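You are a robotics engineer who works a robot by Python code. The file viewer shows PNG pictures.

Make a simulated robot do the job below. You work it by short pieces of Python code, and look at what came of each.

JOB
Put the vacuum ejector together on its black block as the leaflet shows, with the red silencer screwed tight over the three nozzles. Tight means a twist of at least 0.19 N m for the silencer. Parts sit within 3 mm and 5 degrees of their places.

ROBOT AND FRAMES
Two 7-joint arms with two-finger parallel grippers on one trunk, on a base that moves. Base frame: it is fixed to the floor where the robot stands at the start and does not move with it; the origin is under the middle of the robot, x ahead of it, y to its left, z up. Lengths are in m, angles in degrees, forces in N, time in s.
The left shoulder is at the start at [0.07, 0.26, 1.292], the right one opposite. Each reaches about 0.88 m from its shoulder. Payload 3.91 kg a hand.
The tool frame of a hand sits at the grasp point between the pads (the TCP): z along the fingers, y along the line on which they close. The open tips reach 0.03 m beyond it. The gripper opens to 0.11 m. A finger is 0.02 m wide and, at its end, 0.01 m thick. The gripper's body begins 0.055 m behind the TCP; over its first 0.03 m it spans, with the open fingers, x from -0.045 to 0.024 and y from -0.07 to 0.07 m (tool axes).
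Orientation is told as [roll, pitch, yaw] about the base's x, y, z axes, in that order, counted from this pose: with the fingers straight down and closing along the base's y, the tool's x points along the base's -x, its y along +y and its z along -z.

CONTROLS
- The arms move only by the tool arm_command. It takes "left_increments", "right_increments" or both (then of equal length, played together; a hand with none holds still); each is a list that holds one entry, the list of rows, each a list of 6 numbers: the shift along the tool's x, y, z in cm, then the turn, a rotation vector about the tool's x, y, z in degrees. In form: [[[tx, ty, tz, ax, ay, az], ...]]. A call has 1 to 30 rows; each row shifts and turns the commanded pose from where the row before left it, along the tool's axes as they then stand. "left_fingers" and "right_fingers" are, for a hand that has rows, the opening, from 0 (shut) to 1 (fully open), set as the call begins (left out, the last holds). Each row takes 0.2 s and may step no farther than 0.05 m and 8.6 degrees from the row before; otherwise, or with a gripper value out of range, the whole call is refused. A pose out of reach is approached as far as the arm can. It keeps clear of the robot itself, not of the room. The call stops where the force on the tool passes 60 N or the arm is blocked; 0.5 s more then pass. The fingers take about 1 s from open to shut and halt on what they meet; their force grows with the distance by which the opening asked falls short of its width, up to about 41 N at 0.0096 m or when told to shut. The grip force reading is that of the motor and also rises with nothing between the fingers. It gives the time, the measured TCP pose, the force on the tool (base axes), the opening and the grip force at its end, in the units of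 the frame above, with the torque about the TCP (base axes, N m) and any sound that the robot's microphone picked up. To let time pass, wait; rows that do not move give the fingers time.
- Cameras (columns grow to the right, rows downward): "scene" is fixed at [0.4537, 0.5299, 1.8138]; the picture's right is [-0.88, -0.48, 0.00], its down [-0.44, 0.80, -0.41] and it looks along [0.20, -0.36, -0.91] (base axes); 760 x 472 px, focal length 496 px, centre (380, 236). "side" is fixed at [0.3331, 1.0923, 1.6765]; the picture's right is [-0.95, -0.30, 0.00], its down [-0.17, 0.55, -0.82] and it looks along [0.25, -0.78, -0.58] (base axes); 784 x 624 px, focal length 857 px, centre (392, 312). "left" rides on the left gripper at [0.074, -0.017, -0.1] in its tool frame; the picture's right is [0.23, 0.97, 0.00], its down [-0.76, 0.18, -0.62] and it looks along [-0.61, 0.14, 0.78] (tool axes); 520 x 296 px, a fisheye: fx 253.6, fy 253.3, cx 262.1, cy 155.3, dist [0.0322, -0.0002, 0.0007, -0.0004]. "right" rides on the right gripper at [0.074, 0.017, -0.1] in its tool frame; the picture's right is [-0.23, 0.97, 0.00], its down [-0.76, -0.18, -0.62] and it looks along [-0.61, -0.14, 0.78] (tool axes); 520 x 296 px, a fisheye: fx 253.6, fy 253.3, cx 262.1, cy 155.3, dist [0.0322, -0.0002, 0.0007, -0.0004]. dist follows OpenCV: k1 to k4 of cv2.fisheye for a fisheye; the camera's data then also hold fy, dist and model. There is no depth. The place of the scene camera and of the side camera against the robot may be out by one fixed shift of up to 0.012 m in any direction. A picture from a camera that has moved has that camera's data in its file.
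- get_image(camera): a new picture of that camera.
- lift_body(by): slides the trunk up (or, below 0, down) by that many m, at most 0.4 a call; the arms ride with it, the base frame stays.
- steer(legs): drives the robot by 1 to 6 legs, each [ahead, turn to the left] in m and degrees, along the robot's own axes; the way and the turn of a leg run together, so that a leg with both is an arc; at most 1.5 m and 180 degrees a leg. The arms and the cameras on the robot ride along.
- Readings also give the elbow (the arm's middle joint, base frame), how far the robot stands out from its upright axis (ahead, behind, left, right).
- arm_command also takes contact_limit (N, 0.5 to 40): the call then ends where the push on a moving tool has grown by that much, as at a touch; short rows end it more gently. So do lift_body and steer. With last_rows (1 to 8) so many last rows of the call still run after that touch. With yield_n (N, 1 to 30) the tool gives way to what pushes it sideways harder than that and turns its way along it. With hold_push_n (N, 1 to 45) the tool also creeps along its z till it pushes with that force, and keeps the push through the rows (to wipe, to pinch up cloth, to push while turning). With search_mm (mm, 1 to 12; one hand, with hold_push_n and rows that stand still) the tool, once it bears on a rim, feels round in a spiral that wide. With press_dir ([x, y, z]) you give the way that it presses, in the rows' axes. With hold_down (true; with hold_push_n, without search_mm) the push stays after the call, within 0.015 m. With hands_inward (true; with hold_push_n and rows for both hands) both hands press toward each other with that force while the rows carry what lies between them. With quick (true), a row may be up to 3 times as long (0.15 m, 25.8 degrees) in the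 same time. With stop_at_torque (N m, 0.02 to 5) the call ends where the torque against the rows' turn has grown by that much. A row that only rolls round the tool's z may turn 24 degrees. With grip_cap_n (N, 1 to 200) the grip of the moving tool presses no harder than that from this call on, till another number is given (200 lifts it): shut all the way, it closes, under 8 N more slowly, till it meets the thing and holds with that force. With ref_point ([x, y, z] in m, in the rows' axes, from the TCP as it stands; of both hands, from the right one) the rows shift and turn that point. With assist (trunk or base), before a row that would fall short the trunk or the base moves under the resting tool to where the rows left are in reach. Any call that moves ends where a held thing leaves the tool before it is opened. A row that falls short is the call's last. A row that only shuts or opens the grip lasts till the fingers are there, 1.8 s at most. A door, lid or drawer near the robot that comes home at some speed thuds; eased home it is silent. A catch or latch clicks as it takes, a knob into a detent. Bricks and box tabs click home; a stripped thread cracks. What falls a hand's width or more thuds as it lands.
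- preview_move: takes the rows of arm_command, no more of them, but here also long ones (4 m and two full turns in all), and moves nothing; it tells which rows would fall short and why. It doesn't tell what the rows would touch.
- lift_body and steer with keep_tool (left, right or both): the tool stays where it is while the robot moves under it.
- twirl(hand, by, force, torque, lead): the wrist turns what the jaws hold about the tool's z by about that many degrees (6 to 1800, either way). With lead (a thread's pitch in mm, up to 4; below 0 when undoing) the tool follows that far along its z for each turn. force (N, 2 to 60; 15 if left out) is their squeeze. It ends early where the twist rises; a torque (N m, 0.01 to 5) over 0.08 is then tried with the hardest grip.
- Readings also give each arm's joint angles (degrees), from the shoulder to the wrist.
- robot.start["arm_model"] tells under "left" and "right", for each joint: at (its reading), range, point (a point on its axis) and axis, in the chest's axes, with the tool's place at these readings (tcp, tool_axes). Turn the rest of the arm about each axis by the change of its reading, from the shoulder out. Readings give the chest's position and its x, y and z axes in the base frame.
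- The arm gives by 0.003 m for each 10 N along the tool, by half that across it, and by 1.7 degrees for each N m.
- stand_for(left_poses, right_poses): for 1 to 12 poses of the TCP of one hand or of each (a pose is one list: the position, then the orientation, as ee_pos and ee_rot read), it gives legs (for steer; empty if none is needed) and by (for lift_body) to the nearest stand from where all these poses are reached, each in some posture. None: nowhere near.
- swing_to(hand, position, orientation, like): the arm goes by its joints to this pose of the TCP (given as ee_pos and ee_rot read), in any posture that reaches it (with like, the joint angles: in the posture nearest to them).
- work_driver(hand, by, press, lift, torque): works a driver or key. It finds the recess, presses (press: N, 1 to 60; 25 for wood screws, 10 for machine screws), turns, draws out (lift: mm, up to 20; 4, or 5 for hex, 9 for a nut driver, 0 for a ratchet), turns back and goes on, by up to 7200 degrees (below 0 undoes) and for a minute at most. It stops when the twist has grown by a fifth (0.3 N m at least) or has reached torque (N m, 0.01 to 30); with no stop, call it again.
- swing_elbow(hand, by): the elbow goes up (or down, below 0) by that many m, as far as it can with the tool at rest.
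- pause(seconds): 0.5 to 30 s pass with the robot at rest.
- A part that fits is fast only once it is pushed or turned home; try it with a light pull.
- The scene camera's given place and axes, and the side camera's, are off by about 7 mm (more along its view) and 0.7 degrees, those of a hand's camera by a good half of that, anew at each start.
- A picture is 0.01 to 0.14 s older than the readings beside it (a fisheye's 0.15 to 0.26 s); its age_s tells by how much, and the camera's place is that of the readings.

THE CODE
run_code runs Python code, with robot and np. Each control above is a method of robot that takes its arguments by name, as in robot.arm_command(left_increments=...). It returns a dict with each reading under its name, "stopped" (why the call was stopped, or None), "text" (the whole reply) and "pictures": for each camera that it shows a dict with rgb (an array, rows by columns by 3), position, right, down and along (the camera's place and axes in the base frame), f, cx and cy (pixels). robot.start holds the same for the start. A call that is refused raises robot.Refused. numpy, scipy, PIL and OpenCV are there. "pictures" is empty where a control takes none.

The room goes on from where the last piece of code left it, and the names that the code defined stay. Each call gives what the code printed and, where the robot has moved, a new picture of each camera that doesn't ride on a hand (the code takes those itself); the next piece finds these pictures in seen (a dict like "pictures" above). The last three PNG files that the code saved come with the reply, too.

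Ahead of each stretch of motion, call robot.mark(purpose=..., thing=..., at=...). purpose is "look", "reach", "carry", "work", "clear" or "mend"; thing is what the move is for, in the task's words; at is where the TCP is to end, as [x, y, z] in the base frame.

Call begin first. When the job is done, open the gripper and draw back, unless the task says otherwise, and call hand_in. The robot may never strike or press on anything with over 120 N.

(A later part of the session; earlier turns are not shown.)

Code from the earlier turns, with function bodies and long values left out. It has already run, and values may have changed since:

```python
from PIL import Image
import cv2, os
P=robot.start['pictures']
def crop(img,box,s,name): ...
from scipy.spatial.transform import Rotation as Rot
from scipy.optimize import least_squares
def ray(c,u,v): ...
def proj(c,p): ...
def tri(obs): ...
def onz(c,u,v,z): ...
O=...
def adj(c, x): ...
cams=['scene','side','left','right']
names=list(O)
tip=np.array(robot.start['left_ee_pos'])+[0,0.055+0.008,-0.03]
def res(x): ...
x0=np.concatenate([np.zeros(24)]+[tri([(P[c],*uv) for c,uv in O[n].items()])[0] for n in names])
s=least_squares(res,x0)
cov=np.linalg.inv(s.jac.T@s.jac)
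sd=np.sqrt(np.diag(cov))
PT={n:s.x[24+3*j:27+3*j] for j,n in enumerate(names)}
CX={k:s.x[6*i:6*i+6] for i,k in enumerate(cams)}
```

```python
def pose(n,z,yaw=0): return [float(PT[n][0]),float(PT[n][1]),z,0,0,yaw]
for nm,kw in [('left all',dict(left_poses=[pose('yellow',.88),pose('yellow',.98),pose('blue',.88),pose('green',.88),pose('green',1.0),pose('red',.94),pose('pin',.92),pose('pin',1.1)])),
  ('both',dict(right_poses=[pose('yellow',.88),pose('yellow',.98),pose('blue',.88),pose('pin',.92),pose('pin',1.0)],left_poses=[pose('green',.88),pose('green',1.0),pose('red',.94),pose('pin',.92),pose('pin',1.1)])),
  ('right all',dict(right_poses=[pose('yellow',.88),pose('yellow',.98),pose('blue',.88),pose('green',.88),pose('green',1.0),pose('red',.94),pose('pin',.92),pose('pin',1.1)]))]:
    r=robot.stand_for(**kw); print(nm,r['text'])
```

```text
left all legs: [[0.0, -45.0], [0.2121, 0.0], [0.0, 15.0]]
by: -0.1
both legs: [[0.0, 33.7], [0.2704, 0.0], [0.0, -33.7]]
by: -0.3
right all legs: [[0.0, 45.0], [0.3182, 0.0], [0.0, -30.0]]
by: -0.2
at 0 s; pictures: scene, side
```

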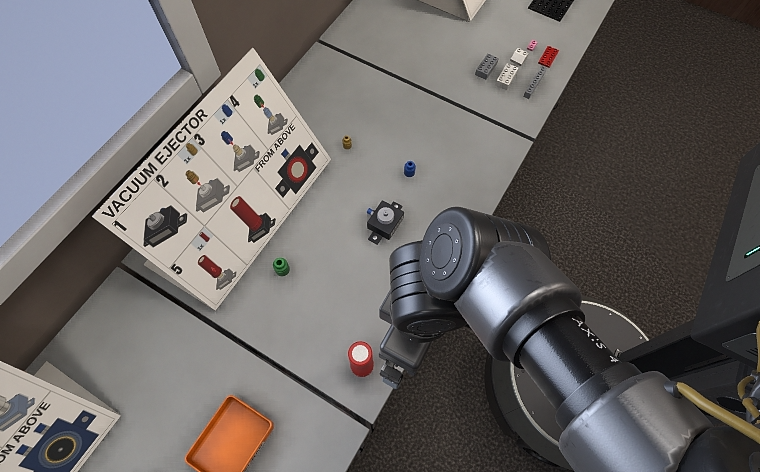

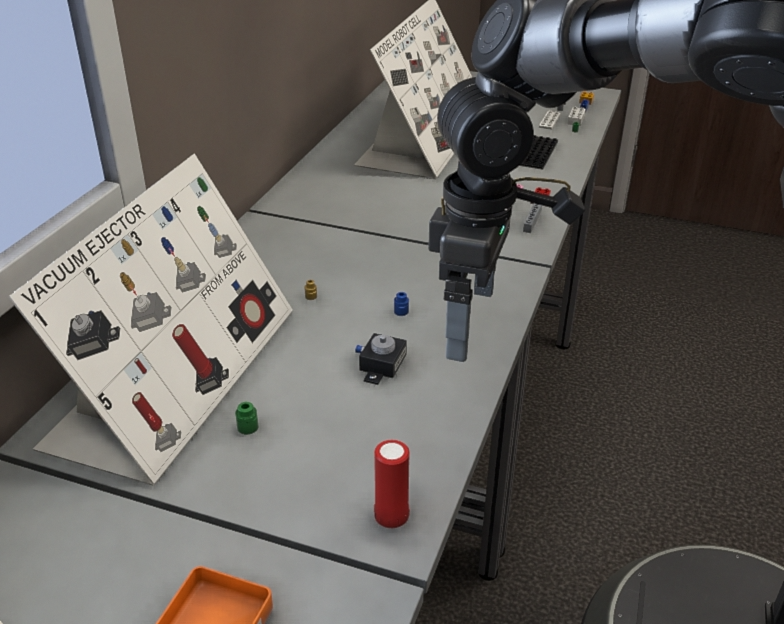

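```python
AM=robot.start['arm_model']
R0=np.diag([-1.,1,-1])
def Rof(rpy): return Rot.from_euler('xyz',rpy,degrees=True).as_matrix()@R0
def fk(h,q):
    m=AM[h]; R=np.eye(3); t=np.zeros(3); pts=[]
    for i in range(7):
        a=np.array(m['axis'][i]); p=np.array(m['point'][i]); pts.append(R@p+t)
        Ri=Rot.from_rotvec(a/np.linalg.norm(a)*np.radians(q[i]-m['at'][i])).as_matrix()
        t=t+R@(p-Ri@p); R=R@Ri
    return R@np.array(m['tcp'])+t, R@np.array(m['tool_axes']).T, pts
def ik(h,stand,p,rpy,q0=None):
    x,y,hd,dz=stand; Rb=Rot.from_euler('z',hd,degrees=True).as_matrix()
    pc=Rb.T@(np.array(p)-[x,y,1.2918+dz]); Rc=Rb.T@Rof(rpy)
    rg=np.array(AM[h]['range'])
    def f(q):
        a,b,_=fk(h,q); mg=np.minimum(q-rg[:,0],rg[:,1]-q)
        return np.r_[(a-pc)*1000,np.degrees(Rot.from_matrix(b@Rc.T).as_rotvec())*3,np.exp(-mg/12)*.8]
    s=least_squares(f,np.array(q0 if q0 is not None else AM[h]['at']),bounds=(rg[:,0],rg[:,1]),max_nfev=150)
    q=s.x; mg=np.minimum(q-rg[:,0],rg[:,1]-q)
    return q,np.linalg.norm(s.fun[:6]),mg.min(),Rb@fk(h,q)[2][3]+[x,y,1.2918+dz]
def arc(d,a):
    t=np.radians(a)
    return (d*np.sin(t)/t, d*(1-np.cos(t))/t, a) if a else (d,0,0)
T=[('yellow',.88),('blue',.88),('green',.88),('red',.95),('red',1.1),('pin',.92),('pin',1.0),('pin',1.1)]
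for d,a,dz in [(.2,0,-.15),(.17,-15,-.1),(.17,-15,-.18),(.14,-22,-.12),(.19,-10,-.15)]:
    print(d,a,dz)
    for n,z in T:
        q,e,m,el=ik('left',(*arc(d,a),dz),pose(n,z)[:3],[0,0,-15])
        print('   ',n,z,q.round(0),round(e,1),round(m),el.round(2))
```

```text
0.2 0 -0.15
    yellow 0.88 [-66. 147.  55. 111. -25.   3. 154.] 206.9 0 [0.58 0.45 1.26]
    blue 0.88 [-66. 147.  58. 126. -29.   0. 165.] 170.7 0 [0.58 0.44 1.26]
    green 0.88 [-66. 147.  45.  93. -52.  17. 134.] 23.2 0 [0.58 0.45 1.26]
    red 0.95 [-31. 127.  23. 138. -58.  11. 143.] 0.0 6 [0.42 0.56 1.33]
    red 1.1 [ -9. 133.  26. 131. -67.  39. 138.] 0.0 13 [0.34 0.53 1.4 ]
    pin 0.92 [-66. 147.  65. 125. -52.   7. 167.] 67.5 0 [0.58 0.44 1.27]
    pin 1.0 [-66. 147.  81. 123. -67.  16. 169.] 56.4 0 [0.58 0.44 1.27]
    pin 1.1 [-58. 147.  89. 119. -73.  28. 169.] 58.2 0 [0.55 0.44 1.32]
0.17 -15 -0.1
    yellow 0.88 [-66. 147.  42. 102. -29.   7. 159.] 118.8 0 [0.65 0.31 1.3 ]
    blue 0.88 [-66. 147.  46. 121. -34.  -0. 172.] 94.3 0 [0.65 0.31 1.31]
    green 0.88 [-61. 138.  19.  92. -38.  19. 136.] 0.0 5 [0.63 0.38 1.31]
    red 0.95 [ -4. 121. -26. 137. -48.   2. 132.] 0.0 7 [0.43 0.52 1.37]
    red 1.1 [ 17. 130. -15. 135. -64.  30. 131.] 0.0 9 [0.34 0.51 1.43]
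    pin 0.92 [-66. 146.  50. 123. -57.   4. 172.] 5.7 0 [0.65 0.31 1.31]
    pin 1.0 [-66. 141.  71. 124. -76.  14. 172.] 6.3 0 [0.64 0.34 1.31]
    pin 1.1 [-52. 142.  73. 122. -80.  28. 172.] 0.2 0 [0.6  0.35 1.38]
0.17 -15 -0.18
    yellow 0.88 [-66. 147.  54.  98. -43.  11. 158.] 91.1 0 [0.65 0.31 1.23]
    blue 0.88 [-66. 147.  61. 119. -50.   8. 172.] 68.2 0 [0.65 0.31 1.23]
    green 0.88 [-53. 134.  28.  94. -55.  23. 131.] 0.0 13 [0.6  0.4  1.25]
    red 0.95 [ 10. 126. -22. 138. -57.  17. 133.] 0.0 6 [0.38 0.52 1.33]
    red 1.1 [ 19. 137.  -7. 128. -71.  44. 124.] 0.0 10 [0.31 0.48 1.38]
    pin 0.92 [-66. 141.  71. 124. -76.  14. 172.] 6.3 0 [0.64 0.34 1.23]
    pin 1.0 [-59. 141.  78. 122. -84.  25. 172.] 1.8 0 [0.62 0.35 1.27]
    pin 1.1 [-37. 147.  63. 115. -76.  41. 166.] 0.0 0 [0.55 0.34 1.37]
0.14 -22 -0.12
    yellow 0.88 [-66. 147.  40.  94. -36.  13. 159.] 72.1 0 [0.66 0.25 1.28]
    blue 0.88 [-66. 147.  47. 116. -44.   5. 172.] 48.0 0 [0.66 0.25 1.29]
    green 0.88 [-54. 130.  13.  91. -41.  22. 132.] 0.0 12 [0.61 0.37 1.29]
    red 0.95 [ 17. 122. -43. 134. -53.   7. 127.] 0.0 10 [0.39 0.51 1.35]
    red 1.1 [ 26. 134. -26. 130. -68.  33. 124.] 0.0 13 [0.32 0.48 1.41]
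    pin 0.92 [-59. 137.  45. 125. -59.   6. 172.] 0.0 0 [0.63 0.31 1.3 ]
    pin 1.0 [-53. 134.  57. 126. -71.  17. 172.] 0.1 0 [0.61 0.34 1.33]
    pin 1.1 [-36. 138.  52. 121. -72.  33. 168.] 0.0 4 [0.56 0.34 1.4 ]
0.19 -10 -0.15
    yellow 0.88 [-66. 147.  52. 105. -33.   7. 158.] 130.0 0 [0.64 0.36 1.26]
    blue 0.88 [-66. 147.  56. 123. -38.   3. 172.] 104.9 0 [0.64 0.36 1.26]
    green 0.88 [-60. 140.  31.  94. -50.  20. 134.] 0.0 6 [0.61 0.41 1.27]
    red 0.95 [ -6. 126. -12. 140. -51.  10. 137.] 0.0 4 [0.41 0.52 1.35]
    red 1.1 [ 12. 133.   0. 133. -67.  39. 132.] 0.0 11 [0.33 0.51 1.4 ]
    pin 0.92 [-66. 147.  64. 124. -65.  11. 172.] 14.1 0 [0.64 0.35 1.26]
    pin 1.0 [-66. 147.  83. 122. -83.  21. 172.] 7.3 0 [0.64 0.35 1.27]
    pin 1.1 [-51. 147.  82. 118. -84.  34. 170.] 7.8 0 [0.59 0.36 1.35]
at 0 s; pictures: none, as the robot has not moved
```

```python
import time
t0=time.time(); out=[]
T=[('yellow',.88),('blue',.88),('green',.88),('red',.95),('red',1.1),('pin',.92),('pin',1.1)]
for d in (.08,.13,.18):
  for a in (-40,-48,-56):
    for dz in (0,-.1):
        ms=[]
        for n,z in T:
            q,e,m,el=ik('left',(*arc(d,a),dz),pose(n,z)[:3],[0,0,-30])
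            ms.append(round(m-e*3))
        print(d,a,dz,ms,min(ms))
print(time.time()-t0)
```

```text
0.08 -40 0 [-202, -104, 2, 25, 12, 9, 17] -202
0.08 -40 -0.1 [-6, 5, 34, 16, 5, 19, 18] -6
0.08 -48 0 [-120, -35, 44, 28, 3, 23, 13] -120
0.08 -48 -0.1 [6, 11, 38, 20, -7, 15, 16] -7
0.08 -56 0 [-36, 3, 47, 32, 16, 21, 12] -36
0.08 -56 -0.1 [17, 15, 35, 20, -125, 14, 14] -125
0.13 -40 0 [-142, -92, 20, 21, 6, 11, 7] -142
0.13 -40 -0.1 [3, 4, 37, 10, 0, 9, 10] 0
0.13 -48 0 [-62, -33, 47, 27, -27, 15, 4] -62
0.13 -48 -0.1 [12, 6, 36, 21, -102, 7, 7] -102
0.13 -56 0 [2, 4, 44, 23, 11, 15, 4] 2
0.13 -56 -0.1 [28, 10, 30, 12, -186, 7, 7] -186
0.18 -40 0 [-95, -99, 46, 19, 0, 9, -15] -99
0.18 -40 -0.1 [7, -12, 36, 14, -65, 1, 1] -65
0.18 -48 0 [-17, -48, 43, 26, 14, 8, -29] -48
0.18 -48 -0.1 [17, 2, 32, 20, -183, -3, -2] -183
0.18 -56 0 [9, 3, 43, 11, 6, 9, -16] -16
0.18 -56 -0.1 [32, 3, 28, 7, -226, 1, 0] -226
8.440058946609497
at 0 s; pictures: none, as the robot has not moved
```

```python
T=[('yellow',.88),('blue',.88),('green',.88),('red',.95),('red',1.03),('pin',.92),('pin',1.08)]
for d,a,dz in [(.05,-50,-.13),(.05,-55,-.13),(.08,-52,-.13),(.08,-56,-.12),(.03,-55,-.16),(.06,-50,-.17),(0,-55,-.17)]:
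    print(d,a,dz)
    for n,z in T:
        q,e,m,el=ik('left',(*arc(d,a),dz),pose(n,z)[:3],[0,0,-30])
        print('   ',n,z,q.round(0),round(e,1),round(m),el.round(2))
```

```text
0.05 -50 -0.13
    yellow 0.88 [-57. 133.   9.  78. -38.  31. 140.] 0.0 9 [0.65 0.09 1.28]
    blue 0.88 [-48. 123.  21. 116. -53.   6. 157.] 0.0 15 [0.64 0.16 1.28]
    green 0.88 [ -3. 111. -49.  80. -41.  29. 104.] 0.0 36 [0.58 0.31 1.28]
    red 0.95 [ 55. 142. -87. 118. -59.  14.  91.] 0.0 5 [0.34 0.43 1.32]
    red 1.03 [ 55. 146. -72. 116. -73.  24.  88.] 0.0 1 [0.32 0.43 1.34]
    pin 0.92 [ -3. 117. -24. 125. -53.   8. 143.] 0.0 19 [0.57 0.28 1.32]
    pin 1.08 [ 11. 131. -16. 122. -65.  32. 139.] 0.0 16 [0.5  0.29 1.4 ]
0.05 -55 -0.13
    yellow 0.88 [-51. 125.   5.  81. -42.  28. 137.] 0.0 15 [0.66 0.09 1.28]
    blue 0.88 [-37. 114.  12. 119. -57.   4. 156.] 0.0 16 [0.65 0.17 1.27]
    green 0.88 [ 14. 112. -69.  79. -39.  30. 102.] 0.0 35 [0.58 0.29 1.28]
    red 0.95 [ -28.  124. -121.  115.   54.   16.  109.] 0.0 23 [0.61 0.2  1.34]
    red 1.03 [ 62. 147. -75. 110. -84.  22.  81.] 11.8 0 [0.34 0.42 1.31]
    pin 0.92 [ 14. 118. -43. 126. -53.   7. 140.] 0.0 18 [0.57 0.28 1.32]
    pin 1.08 [ 21. 132. -28. 123. -66.  32. 136.] 0.0 15 [0.5  0.29 1.4 ]
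0.08 -52 -0.13
    yellow 0.88 [-51. 126.   9.  87. -44.  24. 139.] 0.0 15 [0.68 0.11 1.28]
    blue 0.88 [-42. 117.  17. 124. -56.   2. 160.] 0.0 12 [0.67 0.17 1.27]
    green 0.88 [ 15. 113. -66.  85. -41.  26. 102.] 0.0 34 [0.59 0.31 1.28]
    red 0.95 [ -30.  125. -119.  119.   54.   15.  105.] 0.0 22 [0.63 0.2  1.34]
    red 1.03 [ 62. 147. -73. 113. -84.  22.  82.] 13.6 0 [0.34 0.42 1.31]
    pin 0.92 [ 10. 118. -38. 131. -52.   5. 143.] 0.0 13 [0.59 0.28 1.33]
    pin 1.08 [ 21. 132. -24. 128. -66.  32. 140.] 0.0 15 [0.51 0.3  1.4 ]
0.08 -56 -0.12
    yellow 0.88 [-45. 119.   4.  88. -46.  21. 136.] 0.0 21 [0.68 0.11 1.28]
    blue 0.88 [-32. 111.   5. 125. -57.  -0. 158.] 0.0 14 [0.67 0.16 1.28]
    green 0.88 [ 25. 114. -81.  84. -38.  27. 101.] 0.0 33 [0.59 0.29 1.29]
    red 0.95 [ -21.  120. -129.  115.   54.   15.  105.] 0.0 18 [0.63 0.2  1.34]
    red 1.03 [ 60. 147. -80. 106. -84.  24.  77.] 30.5 0 [0.37 0.4  1.33]
    pin 0.92 [ 22. 119. -54. 131. -52.   3. 139.] 0.0 13 [0.58 0.28 1.33]
    pin 1.08 [ 29. 133. -34. 129. -67.  30. 138.] 0.0 14 [0.51 0.29 1.4 ]
0.03 -55 -0.16
    yellow 0.88 [-50. 127.   7.  76. -45.  33. 134.] 0.0 16 [0.64 0.09 1.26]
    blue 0.88 [-33. 117.  11. 116. -58.  10. 154.] 0.0 18 [0.62 0.17 1.26]
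    green 0.88 [  8. 114. -62.  77. -42.  34. 102.] 0.0 33 [0.57 0.29 1.26]
    red 0.95 [ 59. 146. -85. 113. -68.  18.  87.] 0.0 1 [0.33 0.42 1.29]
    red 1.03 [ 58. 147. -70. 108. -84.  26.  82.] 7.4 0 [0.32 0.41 1.3 ]
    pin 0.92 [ 12. 120. -37. 123. -55.  13. 139.] 0.0 21 [0.55 0.28 1.31]
    pin 1.08 [ 17. 134. -24. 117. -68.  36. 133.] 0.0 13 [0.48 0.28 1.38]
0.06 -50 -0.17
    yellow 0.88 [-52. 130.  14.  81. -49.  30. 136.] 0.0 14 [0.65 0.11 1.25]
    blue 0.88 [-41. 121.  22. 120. -59.   9. 159.] 0.0 13 [0.64 0.18 1.26]
    green 0.88 [  4. 115. -52.  83. -45.  30. 103.] 0.0 32 [0.57 0.31 1.26]
    red 0.95 [ 58. 145. -80. 118. -70.  18.  89.] 0.0 2 [0.32 0.43 1.28]
    red 1.03 [ 57. 147. -64. 114. -84.  27.  85.] 1.0 0 [0.31 0.43 1.3 ]
    pin 0.92 [  4. 121. -25. 127. -56.  13. 143.] 0.0 17 [0.56 0.29 1.31]
    pin 1.08 [ 13. 134. -14. 120. -68.  38. 137.] 0.0 13 [0.49 0.29 1.38]
0 -55 -0.17
    yellow 0.88 [-54. 131.   4.  68. -41.  40. 135.] 0.0 12 [0.61 0.07 1.24]
    blue 0.88 [-36. 120.  13. 110. -57.  14. 151.] 0.0 21 [0.6  0.17 1.26]
    green 0.88 [ -2. 113. -53.  71. -42.  38. 102.] 0.0 34 [0.56 0.28 1.25]
    red 0.95 [ 56. 143. -82. 112. -67.  20.  89.] 0.0 4 [0.32 0.43 1.29]
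    red 1.03 [ 52. 147. -69. 108. -77.  29.  85.] 0.0 0 [0.31 0.41 1.32]
    pin 0.92 [  6. 121. -31. 118. -55.  17. 138.] 0.0 26 [0.53 0.28 1.3 ]
    pin 1.08 [ 11. 134. -20. 111. -68.  39. 131.] 0.0 13 [0.47 0.27 1.38]
at 0 s; pictures: none, as the robot has not moved
```

```python
LOG=[]
def snap(tag,r):
    c=robot.get_image(camera='left')['pictures']['left']
    LOG.append(dict(tag=tag,r={k:v for k,v in r.items() if k!='pictures'},c=c)); return c
def show(r):
    for k in ('stopped','t','left_ee_pos','left_ee_rot','left_ft_force','left_moment','left_finger_gap','left_grasp_force','left_joint angles','chest position'): print(k,r.get(k))
LOG.append(dict(tag='start',r=robot.start,c=P['left']))
robot.mark(purpose='reach',thing='yellow nozzle',at=[0.833,-0.026,0.882])
r=robot.steer(legs=[[0.06,-49]]); print(r['text'])
c1=snap('steer',r)
if not r['stopped']:
    r=robot.lift_body(by=-0.13); print(r['text'])
    c2=snap('lift',r)
    crop(np.vstack([c1['rgb'],c2['rgb']]),(0,0,520,592),2,'c.png')
```

```text
t: 2.9
left_ee_pos: [0.6483, -0.1575, 1.1844]
left_ee_rot: [0.0, 0.0, -51.3]
left_ft_force: [-0.2, 0.7, 1.5]
left_moment: [0.05, 0.01, 0.02]
left_finger_gap: 0.1098
left_grasp_force: 0.1
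left_joint angles: [-34.5, 140.3, 31.3, 111.9, -59.9, 30.7, 149.0]
left_elbow: [0.6017, 0.0733, 1.5258]
right_ee_pos: [-0.0528, -0.634, 1.2045]
right_ee_rot: [0.0, 0.0, -51.4]
right_ft_force: [0.0, -0.1, 0.7]
right_moment: [0.04, 0.01, 0.04]
right_finger_gap: 0.11
right_grasp_force: 0.1
right_joint angles: [-17.1, 134.4, 13.3, 116.9, -60.3, 32.6, 137.9]
right_elbow: [-0.2463, -0.493, 1.5413]
trunk travel left (down, up): [-0.802, 0.138]
robot x, y, heading: [0.0549, -0.0255, -51.2]
stands out: [0.526, 0.284, 0.573, 0.607]
chest position: [0.0543, -0.0247, 1.2921]
chest axes: [[0.624, -0.7814, -0.0002], [0.7814, 0.624, -0.0005], [0.0005, 0.0002, 1.0]]
t: 5.1
left_ee_pos: [0.6478, -0.1575, 1.0553]
left_ee_rot: [0.0, 0.0, -51.3]
left_ft_force: [0.8, 0.4, -0.5]
left_moment: [0.01, 0.0, -0.02]
left_finger_gap: 0.1098
left_grasp_force: 0.0
left_joint angles: [-34.5, 140.4, 31.3, 111.8, -59.8, 30.7, 149.0]
left_elbow: [0.5977, 0.0733, 1.393]
right_ee_pos: [-0.0525, -0.6337, 1.0761]
right_ee_rot: [0.0, 0.0, -51.4]
right_ft_force: [0.8, 0.5, -0.8]
right_moment: [0.02, 0.01, -0.03]
right_finger_gap: 0.11
right_grasp_force: 0.0
right_joint angles: [-17.1, 134.5, 13.2, 116.8, -60.2, 32.6, 137.9]
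right_elbow: [-0.2453, -0.4905, 1.4105]
trunk travel left (down, up): [-0.672, 0.268]
robot x, y, heading: [0.0548, -0.0255, -51.2]
stands out: [0.526, 0.284, 0.572, 0.608]
chest position: [0.0524, -0.0251, 1.1611]
chest axes: [[0.6244, -0.7811, 0.0001], [0.7811, 0.6244, 0.0], [-0.0001, 0.0, 1.0]]
at 5 s; pictures: scene, side, c.png
```

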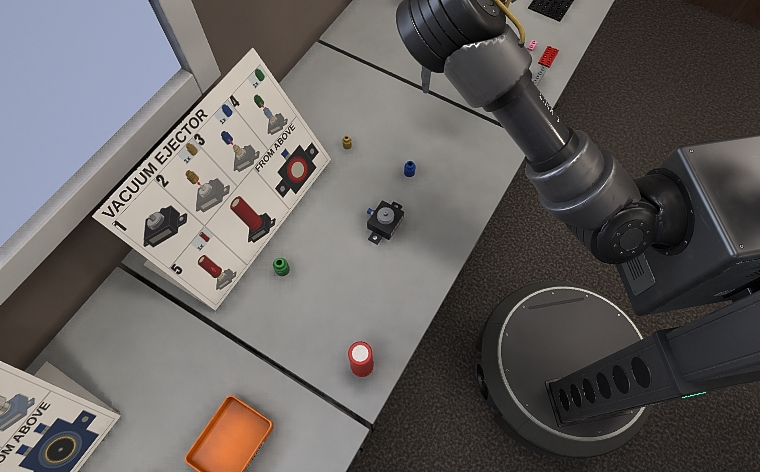

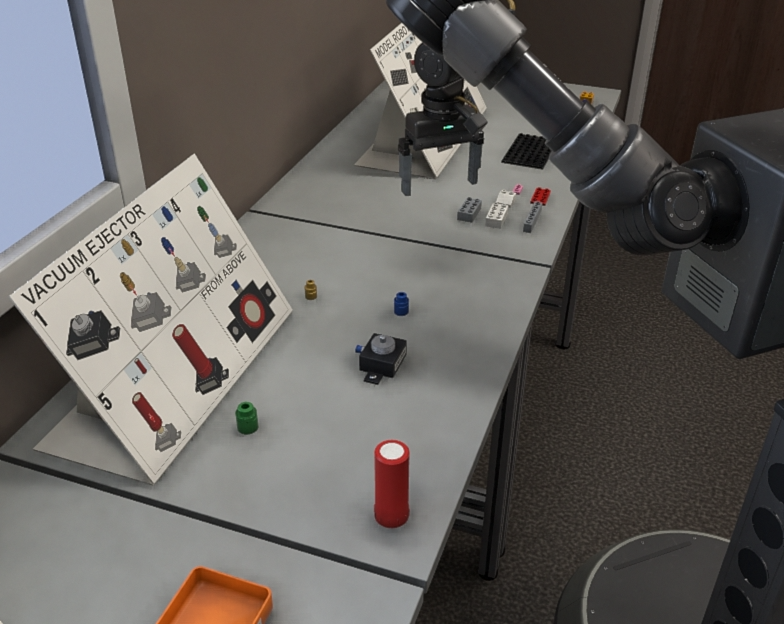

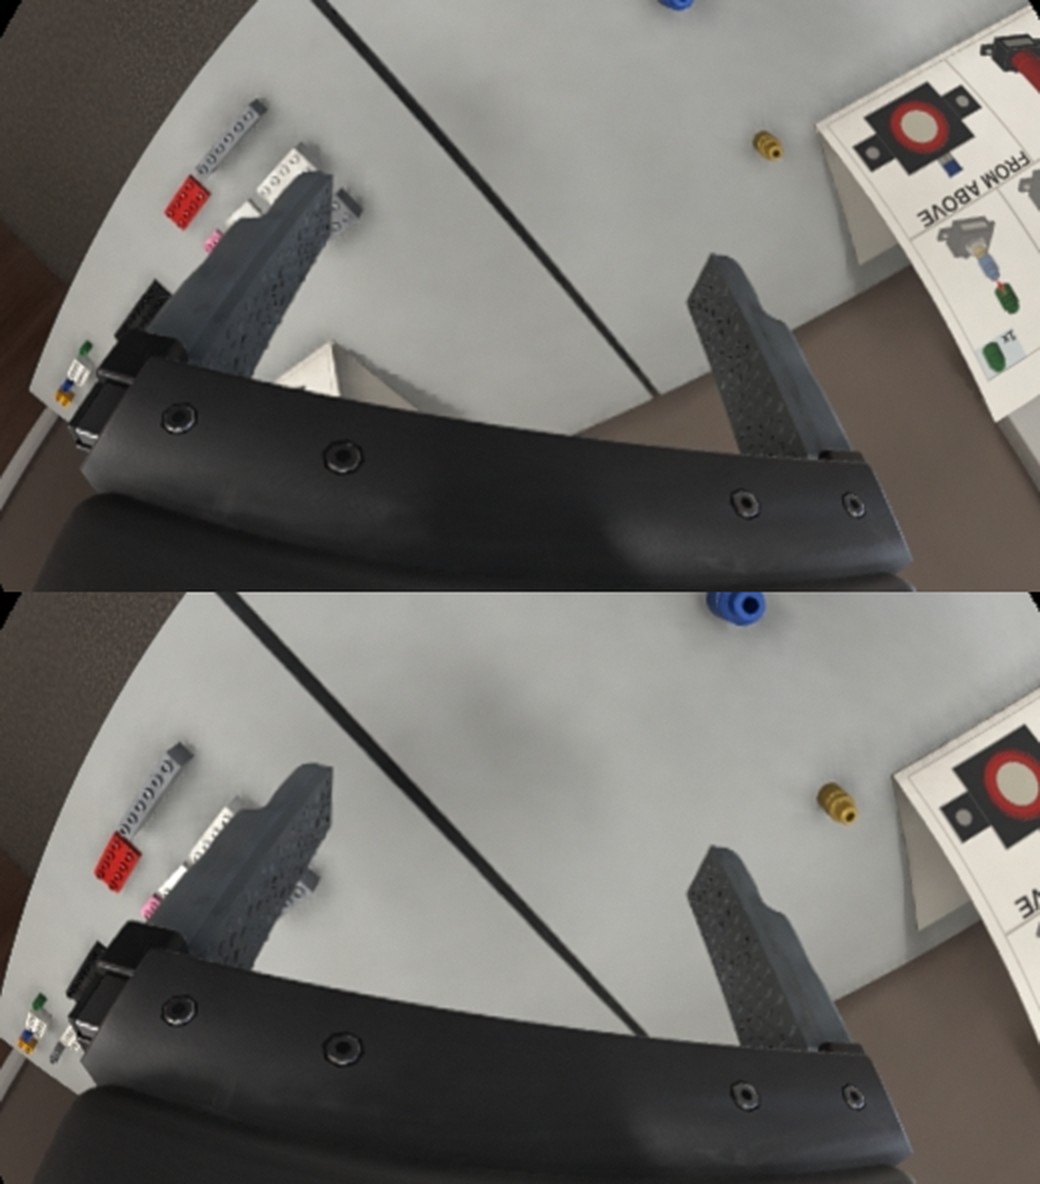

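```python
for e in LOG:
    R=Rof(e['r']['left_ee_rot']); c=e['c']
    print(e['tag'],c['position'],R.T@(c['position']-e['r']['left_ee_pos']),R.T@c['along'],R.T@c['right'])
for i in range(3):
    c=robot.get_image(camera='left')['pictures']['left']; print(c['position'],c['along'])
print(tri([(c1,776/2,152/2),(c2,850/2,(816-592)/2),(P['left'],*O['yellow']['left'])]))
print(tri([(c2,750/2,(605-592)/2),(P['left'],*O['blue']['left'])]))
CMD={'p':np.array([0.648,-0.1575,1.0546]),'R':Rof([0,0,-51.3])}
def path_rows(wps,Rt=None,step=0.03,rstep=7.5,smooth=True,n=None):
    """flowing path from the commanded pose through waypoints (corners rounded), with eased ends"""
    p0,Rs=CMD['p'],CMD['R']; Rt=Rs if Rt is None else Rt
    pts=np.array([p0]+[np.array(w,float) for w in wps])
    if smooth and len(pts)>2:
        for _ in range(4):
            q=[pts[0]]
            for a,b in zip(pts[:-1],pts[1:]): q+=[.75*a+.25*b,.25*a+.75*b]
            pts=np.array(q+[pts[-1]])
    s=np.r_[0,np.cumsum(np.linalg.norm(np.diff(pts,axis=0),axis=1))]
    rv=Rot.from_matrix(Rs.T@Rt).as_rotvec()
    if n is None: n=int(max(1,np.ceil(1.3*s[-1]/step),np.ceil(1.3*np.degrees(np.linalg.norm(rv))/rstep)))
    u=np.linspace(0,1,n+1); u=0.5*u+0.5*(1-np.cos(np.pi*u))/2
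    ps=np.stack([np.interp(u*s[-1],s,pts[:,k]) for k in range(3)],1)
    Rs_=[Rs@Rot.from_rotvec(rv*t).as_matrix() for t in u]
    rows=[[float(v) for v in np.r_[100*Rs_[i].T@(ps[i+1]-ps[i]),np.degrees(Rot.from_matrix(Rs_[i].T@Rs_[i+1]).as_rotvec())]] for i in range(n)]
    return rows,ps[-1],Rt
def go(wps,yaw=None,fingers=None,step=0.03,n=None,**kw):
    rows,p,R=path_rows(wps,None if yaw is None else Rof([0,0,yaw]),step,n=n)
    if fingers is not None: kw['left_fingers']=fingers
    r=robot.arm_command(left_increments=[rows],**kw)
    CMD['p'],CMD['R']=p,R
    show(r); print('cmd',p,'diff mm',1000*(np.array(r['left_ee_pos'])-p))
    return r
rows,p,R=path_rows([[0.82,-0.035,1.01],[0.833,-0.026,0.935]],Rof([0,0,-20]))
print(len(rows)); print(robot.preview_move(left_increments=[rows+[[0,0,5.5,0,0,0]]])['text'])
for yaw in (-10,-20,-30):
  for n,z in T:
    q,e,m,el=ik('left',(0.0535,-0.025,-51.35,-.13),pose(n,z)[:3],[0,0,yaw])
    print(yaw,n,z,q.round(0),round(e,1),round(m),el.round(2))
```

```text
start [0.399  0.3635 1.2831] [ 0.0748 -0.0186 -0.0992] [-0.6062  0.1392  0.783 ] [0.2258 0.9741 0.0016]
steer [ 0.5877 -0.1107  1.2829] [ 0.0744 -0.018  -0.0985] [-0.6074  0.1408  0.7819] [0.2264 0.974  0.0004]
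lift [ 0.587  -0.1101  1.1544] [ 0.075  -0.0178 -0.0991] [-0.6079  0.1407  0.7815] [0.2263 0.974  0.0006]
[ 0.587  -0.1101  1.1544] [ 0.4899 -0.3864 -0.7815]
[ 0.587  -0.1101  1.1544] [ 0.4899 -0.3864 -0.7815]
[ 0.587  -0.1101  1.1544] [ 0.4899 -0.3864 -0.7815]
(array([ 0.8329, -0.0233,  0.8844]), [np.float64(0.8), np.float64(0.9), np.float64(1.6)])
(array([ 0.6716, -0.0283,  0.8876]), [np.float64(0.1), np.float64(0.1)])
13
every row is in reach
-10 yellow 0.88 [-56. 127.  15.  81. -47.  26. 156.] 0.0 10 [0.66 0.11 1.27]
-10 blue 0.88 [-66. 107.  55. 117. -76.   2. 172.] 6.5 0 [0.66 0.2  1.2 ]
-10 green 0.88 [  7. 112. -58.  82. -42.  27. 123.] 0.0 35 [0.58 0.31 1.28]
-10 red 0.95 [ -34.  127. -114.  118.   53.   15.  128.] 0.0 20 [0.61 0.2  1.34]
-10 red 1.03 [ 63. 147. -71. 116. -83.  22. 105.] 0.0 0 [0.32 0.43 1.31]
-10 pin 0.92 [  8. 114. -31. 127. -58.   6. 162.] 0.0 10 [0.58 0.3  1.3 ]
-10 pin 1.08 [ 16. 131. -20. 124. -66.  32. 159.] 0.0 13 [0.51 0.3  1.4 ]
-20 yellow 0.88 [-55. 129.  11.  82. -42.  28. 148.] 0.0 11 [0.66 0.1  1.28]
-20 blue 0.88 [-49. 115.  28. 119. -61.   3. 167.] 0.0 5 [0.66 0.18 1.26]
-20 green 0.88 [  6. 112. -58.  82. -41.  28. 113.] 0.0 35 [0.58 0.31 1.28]
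-20 red 0.95 [ -34.  127. -114.  118.   53.   15.  118.] 0.0 20 [0.61 0.2  1.34]
-20 red 1.03 [ 63. 147. -71. 116. -83.  22.  95.] 0.0 0 [0.32 0.43 1.31]
-20 pin 0.92 [  5. 117. -31. 127. -54.   7. 152.] 0.0 17 [0.58 0.29 1.32]
-20 pin 1.08 [ 16. 131. -20. 124. -65.  32. 149.] 0.0 16 [0.5  0.29 1.4 ]
-30 yellow 0.88 [-54. 129.   9.  82. -40.  28. 139.] 0.0 12 [0.66 0.09 1.28]
-30 blue 0.88 [-45. 119.  19. 119. -55.   4. 158.] 0.0 14 [0.65 0.16 1.28]
-30 green 0.88 [  6. 112. -58.  82. -41.  28. 103.] 0.0 35 [0.58 0.31 1.28]
-30 red 0.95 [ -34.  127. -114.  118.   53.   15.  108.] 0.0 20 [0.61 0.2  1.34]
-30 red 1.03 [ 63. 147. -71. 116. -83.  22.  85.] 0.0 0 [0.32 0.43 1.31]
-30 pin 0.92 [  4. 117. -31. 127. -53.   7. 142.] 0.0 17 [0.58 0.28 1.32]
-30 pin 1.08 [ 16. 131. -20. 124. -65.  32. 140.] 0.0 16 [0.5  0.29 1.4 ]
at 5 s; pictures: scene, side
```

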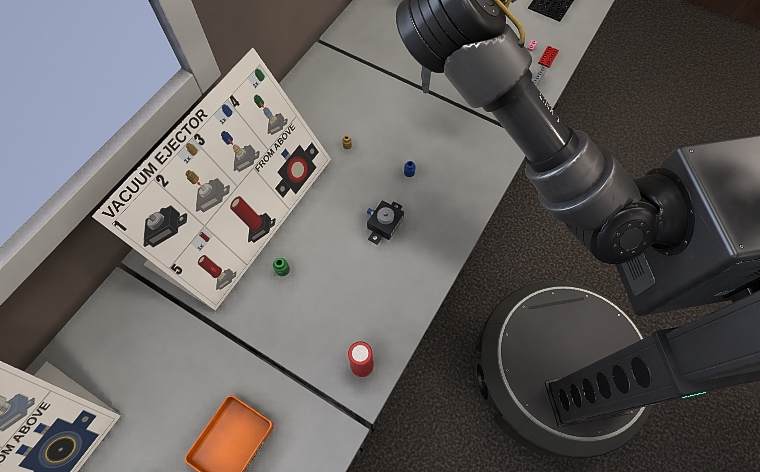

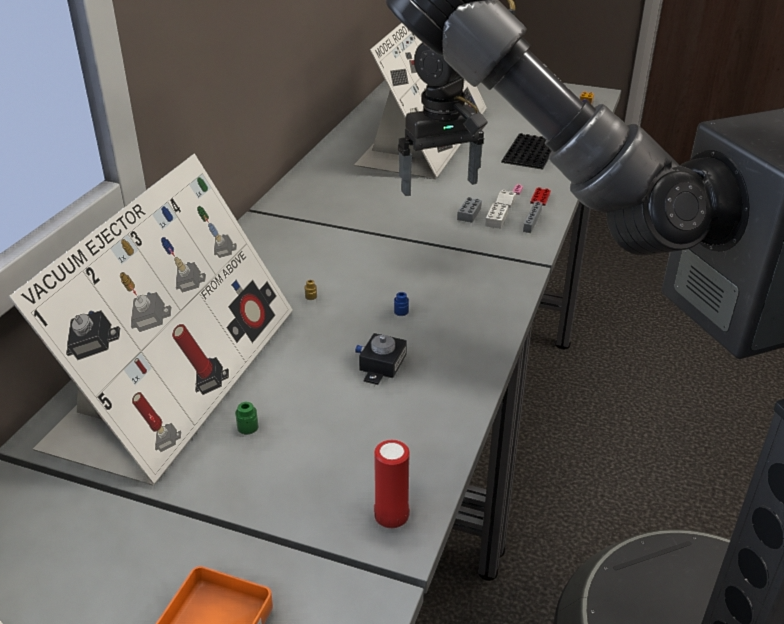

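```python
robot.mark(purpose='reach',thing='yellow nozzle',at=[0.833,-0.024,0.885])
r=go([[0.815,-0.037,1.01],[0.833,-0.024,0.935]],yaw=-30,fingers=0.42)
c3=snap('overY',r); crop(c3['rgb'],(0,0,520,296),2.5,'c.png')
print(proj(c3,np.array([0.833,-0.024,0.882])))
```

```text
stopped None
t 8.4
left_ee_pos [0.8325, -0.0227, 0.9333]
left_ee_rot [0.1, 0.0, -30.0]
left_ft_force [0.5, -0.6, 0.0]
left_moment [0.03, 0.0, -0.03]
left_finger_gap 0.0467
left_grasp_force 0.1
left_joint angles [-48.9, 125.1, 18.9, 81.0, -57.9, 27.3, 131.0]
chest position [0.0538, -0.0254, 1.1615]
cmd [ 0.833 -0.024  0.935] diff mm [-0.5  1.3 -1.7]
[262.3915 102.9512]
at 8 s; pictures: scene, side, c.png
```

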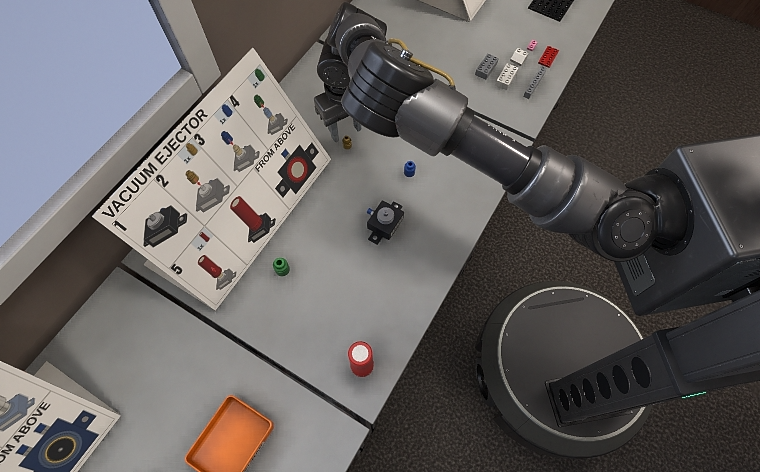

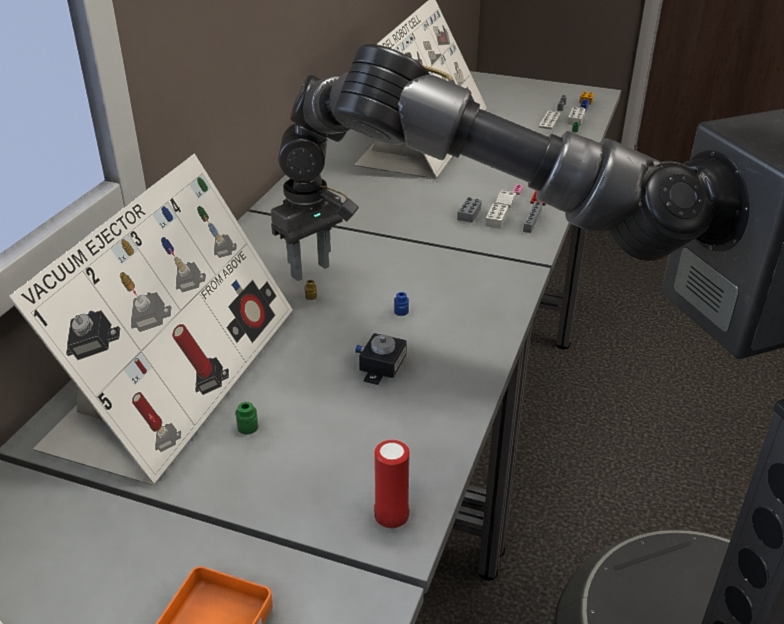

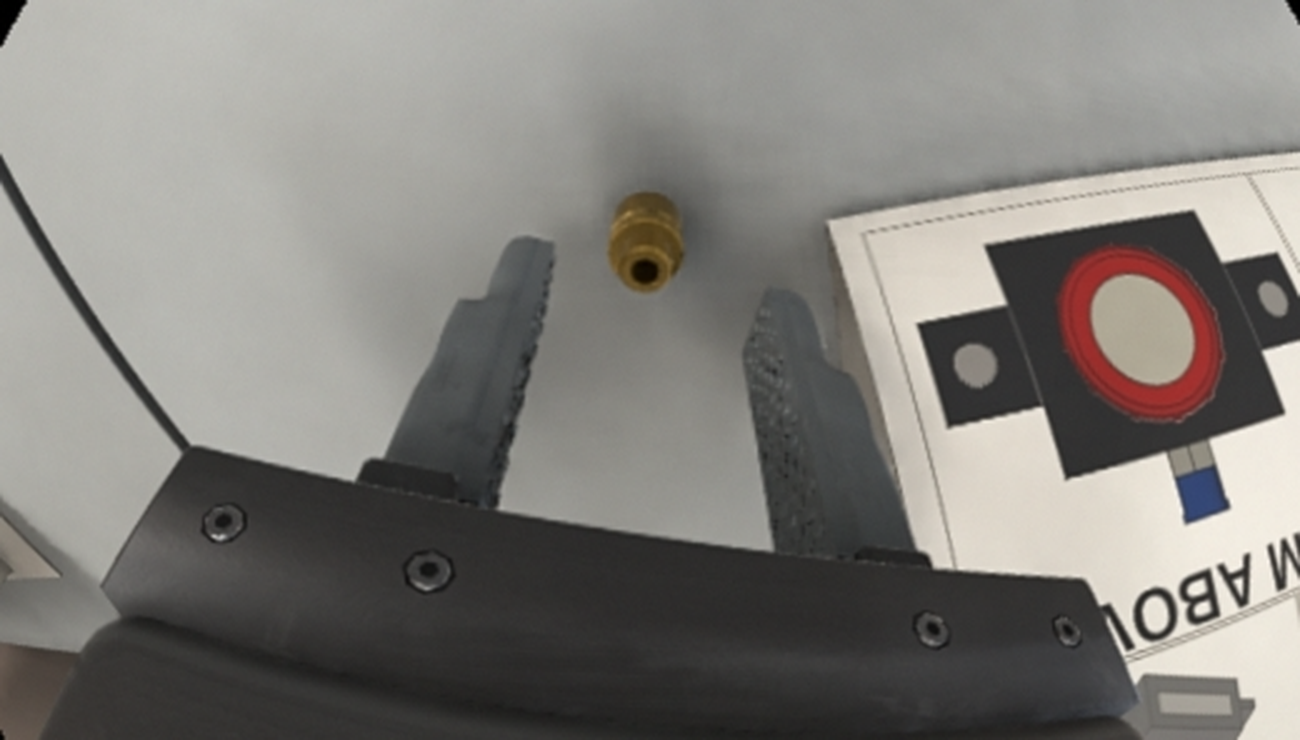

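```python
def tiles(items,half=20,s=10,name='a.png',cols=3):
    ims=[]
    for img,u,v in items:
        u0,v0=int(round(u))-half,int(round(v))-half
        t=np.array(Image.fromarray(img).crop((u0,v0,u0+2*half,v0+2*half)).resize((2*half*s,2*half*s),Image.BICUBIC))
        cv2.drawMarker(t,(int((u-u0)*s),int((v-v0)*s)),(255,0,255),cv2.MARKER_CROSS,10,1)
        cv2.putText(t,f'{u:.1f},{v:.1f}',(3,14),0,.5,(255,255,0)); ims.append(t)
    while len(ims)%cols: ims.append(0*ims[0])
    Image.fromarray(np.vstack([np.hstack(ims[i:i+cols]) for i in range(0,len(ims),cols)])).save(name)
def blob(img,u,v,rad,dark=True,ch=None):
    s=8;h=int(rad*2+3);u0,v0=int(u)-h,int(v)-h
    t=np.array(Image.fromarray(img).crop((u0,v0,u0+2*h+1,v0+2*h+1)).resize(((2*h+1)*s,)*2,Image.BICUBIC)).astype(float)
    g=t.max(2) if ch is None else t[...,ch]
    if dark: g=-g
    yy,xx=np.mgrid[:g.shape[0],:g.shape[1]]; X=u0+(xx+.5)/s; Y=v0+(yy+.5)/s
    for it in range(3):
        d=np.hypot(X-u,Y-v)
        th=.5*(np.percentile(g[d<rad*.7],80)+np.percentile(g[(d>rad*1.1)&(d<rad*1.5)],70))
        m=((g>th)&(d<rad*1.5)).astype(np.uint8); n,lab=cv2.connectedComponents(m)
        k=np.bincount(lab[(d<rad*.7)&(lab>0)]).argmax(); u,v=X[lab==k].mean(),Y[lab==k].mean()
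    return u,v
IM={'scene':P['scene'],'side':P['side'],'right':P['right'],'left':P['left'],'steer':c1,'lift':c2,'overY':c3}
O['yellow']['steer']=blob(c1['rgb'],388,76,1.8)
O['yellow']['lift']=blob(c2['rgb'],425,112,2.3)
O['yellow']['overY']=blob(c3['rgb'],258,108.4,5)
O['blue']['lift']=blob(c2['rgb'],375,6.6,4)
O['leafBR']['steer']=(816/2,125.5/2);O['leafBR']['lift']=(893/2,(773-592)/2);O['leafBR']['overY']=(829/2.5,220.5/2.5)
O['leafTR']['steer']=(997/2,422/2)
tiles([(IM[k]['rgb'],*O[n][k]) for n,k in [('yellow','left'),('yellow','steer'),('yellow','lift'),('yellow','overY'),('blue','lift'),('leafBR','steer'),('leafBR','lift'),('leafBR','overY'),('leafTR','steer')]])
def overlay(c,curves,box,s,name):
    t=np.array(Image.fromarray(c['rgb']).crop(box).resize((int((box[2]-box[0])*s),int((box[3]-box[1])*s)),Image.BICUBIC))
    t=(255*(t/255.)**0.75).astype(np.uint8)
    for cu in curves:
        q=(proj(c,np.array(cu))-box[:2])*s-.5
        cv2.polylines(t,[(q*16).astype(np.int32)],True,(255,0,255),1,cv2.LINE_AA,4)
    if name: Image.fromarray(t).save(name)
    return t
def pads(r):
    R=Rof(r['left_ee_rot']); p=np.array(r['left_ee_pos']); g=r['left_finger_gap']/2
    return [[p+R@[x,sg*g,z] for x,z in ((.01,.03),(-.01,.03),(-.01,0),(.01,0))] for sg in (1,-1)]
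overlay(c3,pads(r),(190,65,340,175),8,'b.png')
```

```text
at 8 s; pictures: a.png, b.png
```

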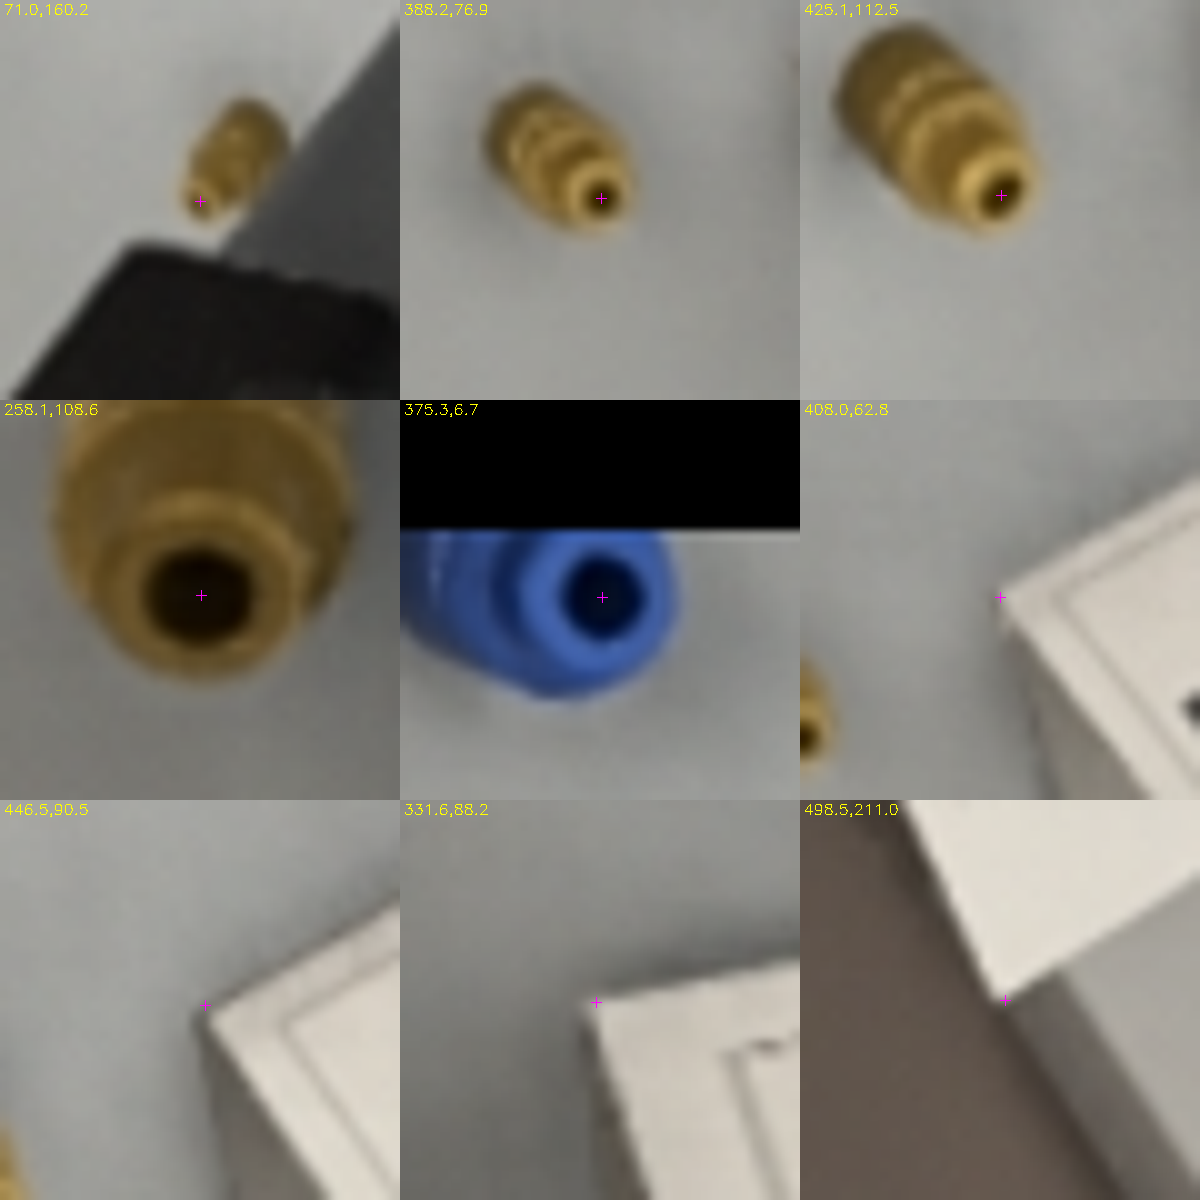

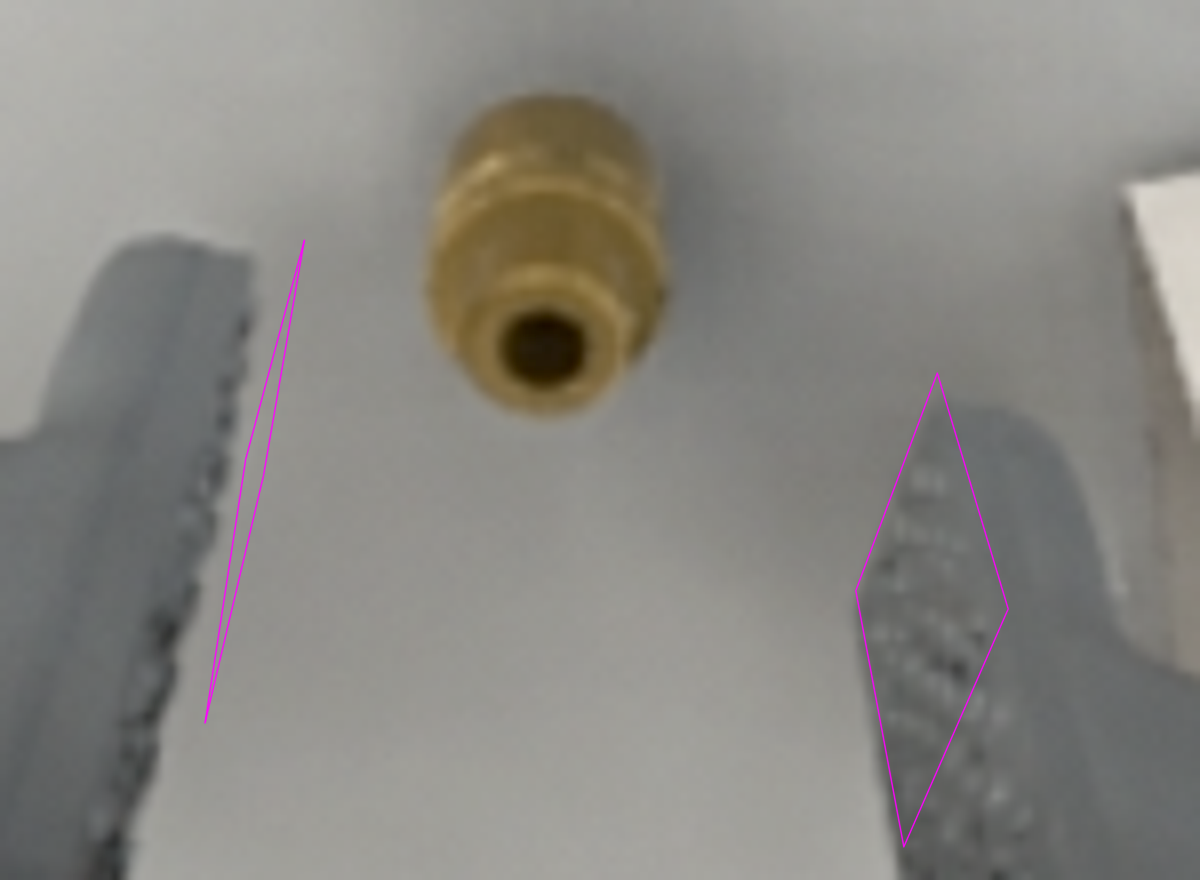

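```python
O['leafBR']['lift']=(446.6,91.5);O['leafBR']['overY']=(330.8,88.1);O['leafTR']['steer']=(497.9,211.3);O['yellow']['left']=(71.1,160.6)
RD={'left':robot.start,'steer':LOG[1]['r'],'lift':LOG[2]['r'],'overY':LOG[3]['r']}
def toolcam():
    ps=[];As=[]
    for e in LOG:
        R=Rof(e['r']['left_ee_rot']); c=e['c']
        ps.append(R.T@(c['position']-e['r']['left_ee_pos'])); As.append(R.T@np.stack([c['right'],c['down'],c['along']],1))
    d=dict(P['left']); d['position']=np.median(ps,0); d['right'],d['down'],d['along']=Rot.from_matrix(np.array(As)).mean().as_matrix().T
    return d
FING=[(0.1098,-1,(166.4,87.4)),(0.1098,1,(356,127)),(0.0467,-1,(221.75,97)),(0.0467,1,(306.3,115))]
def bundle(verbose=True):
    global PT,CX,TC
    names=list(O); hand=[k for k in IM if k not in('scene','side','right')]
    TC0=toolcam(); nh=len(hand); b=27+6*nh
    def getC(x):
        C={k:adj(IM[k],x[6*cams.index(k):6*cams.index(k)+6]) for k in('scene','side','right')}
        for i,k in enumerate(hand): C[k]=adj(IM[k],x[12:18]+x[27+6*i:33+6*i])
        return C
    def res(x):
        C=getC(x); r=[]
        for i,k in enumerate(cams):
            r+=list(x[6*i:6*i+6]/([.006,.006,.008,.007,.007,.007] if i<2 else [.002,.002,.003,.004,.004,.004]))
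        for i in range(nh): r+=list(x[27+6*i:33+6*i]/[.0004,.0004,.0004,.0008,.0008,.0008])
        r+=list(x[24:27]/[.0007,.002,.001])
        T_=adj(TC0,x[12:18])
        for g,sg,uv in FING: r+=list((proj(T_,np.array([.0097+x[24],sg*(g/2+x[25]),.0295+x[26]]))-uv)/.7)
        for j,n in enumerate(names):
            for k,uv in O[n].items():
                r+=list((proj(C[k],x[b+3*j:b+3+3*j])-uv)/(0.8 if 'corner' in n or 'leaf' in n else 0.35))
        r+=list((proj(C['side'],tip)-(400+280/5,170+953/5))/2)
        return np.array(r)
    x0=np.concatenate([np.zeros(b)]+[tri([(IM[c],*uv) for c,uv in O[n].items()])[0] for n in names])
    s=least_squares(res,x0,loss='soft_l1',f_scale=2,x_scale=1e-3); sd=np.sqrt(np.diag(np.linalg.inv(s.jac.T@s.jac)))
    PT={n:s.x[b+3*j:b+3+3*j] for j,n in enumerate(names)}; CX={k:s.x[6*i:6*i+6] for i,k in enumerate(cams)}; TC=adj(TC0,CX['left'])
    print('cost',s.cost,len(s.fun)-len(s.x)); print(s.x[:24].reshape(4,6),sd[12:18],s.x[24:27])
    for j,n in enumerate(names): print(n,PT[n],sd[b+3*j:b+3+3*j])
bundle()
def circ(p,z,rad,n=40): return [[p[0]+rad*np.cos(t),p[1]+rad*np.sin(t),z] for t in np.linspace(0,2*np.pi,n,endpoint=False)]
y=PT['yellow']
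cu=[circ(y,y[2],.0065),circ(y,y[2]-.009,.0105),circ(y,y[2]-.029,.0105)]
a=overlay(adj(c3,CX['left']),cu,(230,70,290,130),10,None)
b=overlay(adj(c2,CX['left']),cu,(400,86,440,126),15,None)
c=overlay(adj(P['side'],CX['side']),cu,(296,275,326,305),20,None)
Image.fromarray(np.hstack([a,b,c])).save('a.png')
```

```text
cost 20.86470908277423 61
[[ 0.0083  0.004  -0.0097  0.0103  0.0012  0.0027]
 [-0.0021 -0.0009 -0.0121 -0.0011 -0.001  -0.0021]
 [ 0.0024 -0.0007  0.0056 -0.0027 -0.0073 -0.0005]
 [ 0.0009  0.0028 -0.0007 -0.0064  0.0029  0.0021]] [0.0003 0.0008 0.0015 0.0021 0.0015 0.0014] [-0.      0.0006 -0.    ]
yellow [ 0.8379 -0.027   0.8802] [0.0012 0.0007 0.002 ]
blue [ 0.6754 -0.0313  0.884 ] [0.001  0.0007 0.0019]
pin [0.662  0.1086 0.8971] [0.0011 0.001  0.0019]
green [0.7992 0.3066 0.8876] [0.0016 0.0009 0.0022]
red [0.5556 0.398  0.9593] [0.0011 0.0007 0.0019]
screwL [0.6637 0.1522 0.8541] [0.0012 0.0012 0.0023]
screwR [0.6594 0.0638 0.8545] [0.0013 0.0011 0.0023]
cornerL [0.4862 0.4819 0.8476] [0.0014 0.0013 0.0027]
cornerR [ 0.4573 -0.249   0.8474] [0.0015 0.0018 0.0028]
leafTL [1.0171 0.4396 1.1147] [0.0034 0.002  0.003 ]
leafTR [0.998  0.0205 1.1152] [0.002  0.0014 0.0021]
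leafBR [0.8499 0.0263 0.8528] [0.0014 0.0008 0.0023]
leafBL [0.8679 0.4458 0.8514] [0.0023 0.0015 0.003 ]
at 8 s; pictures: a.png
```

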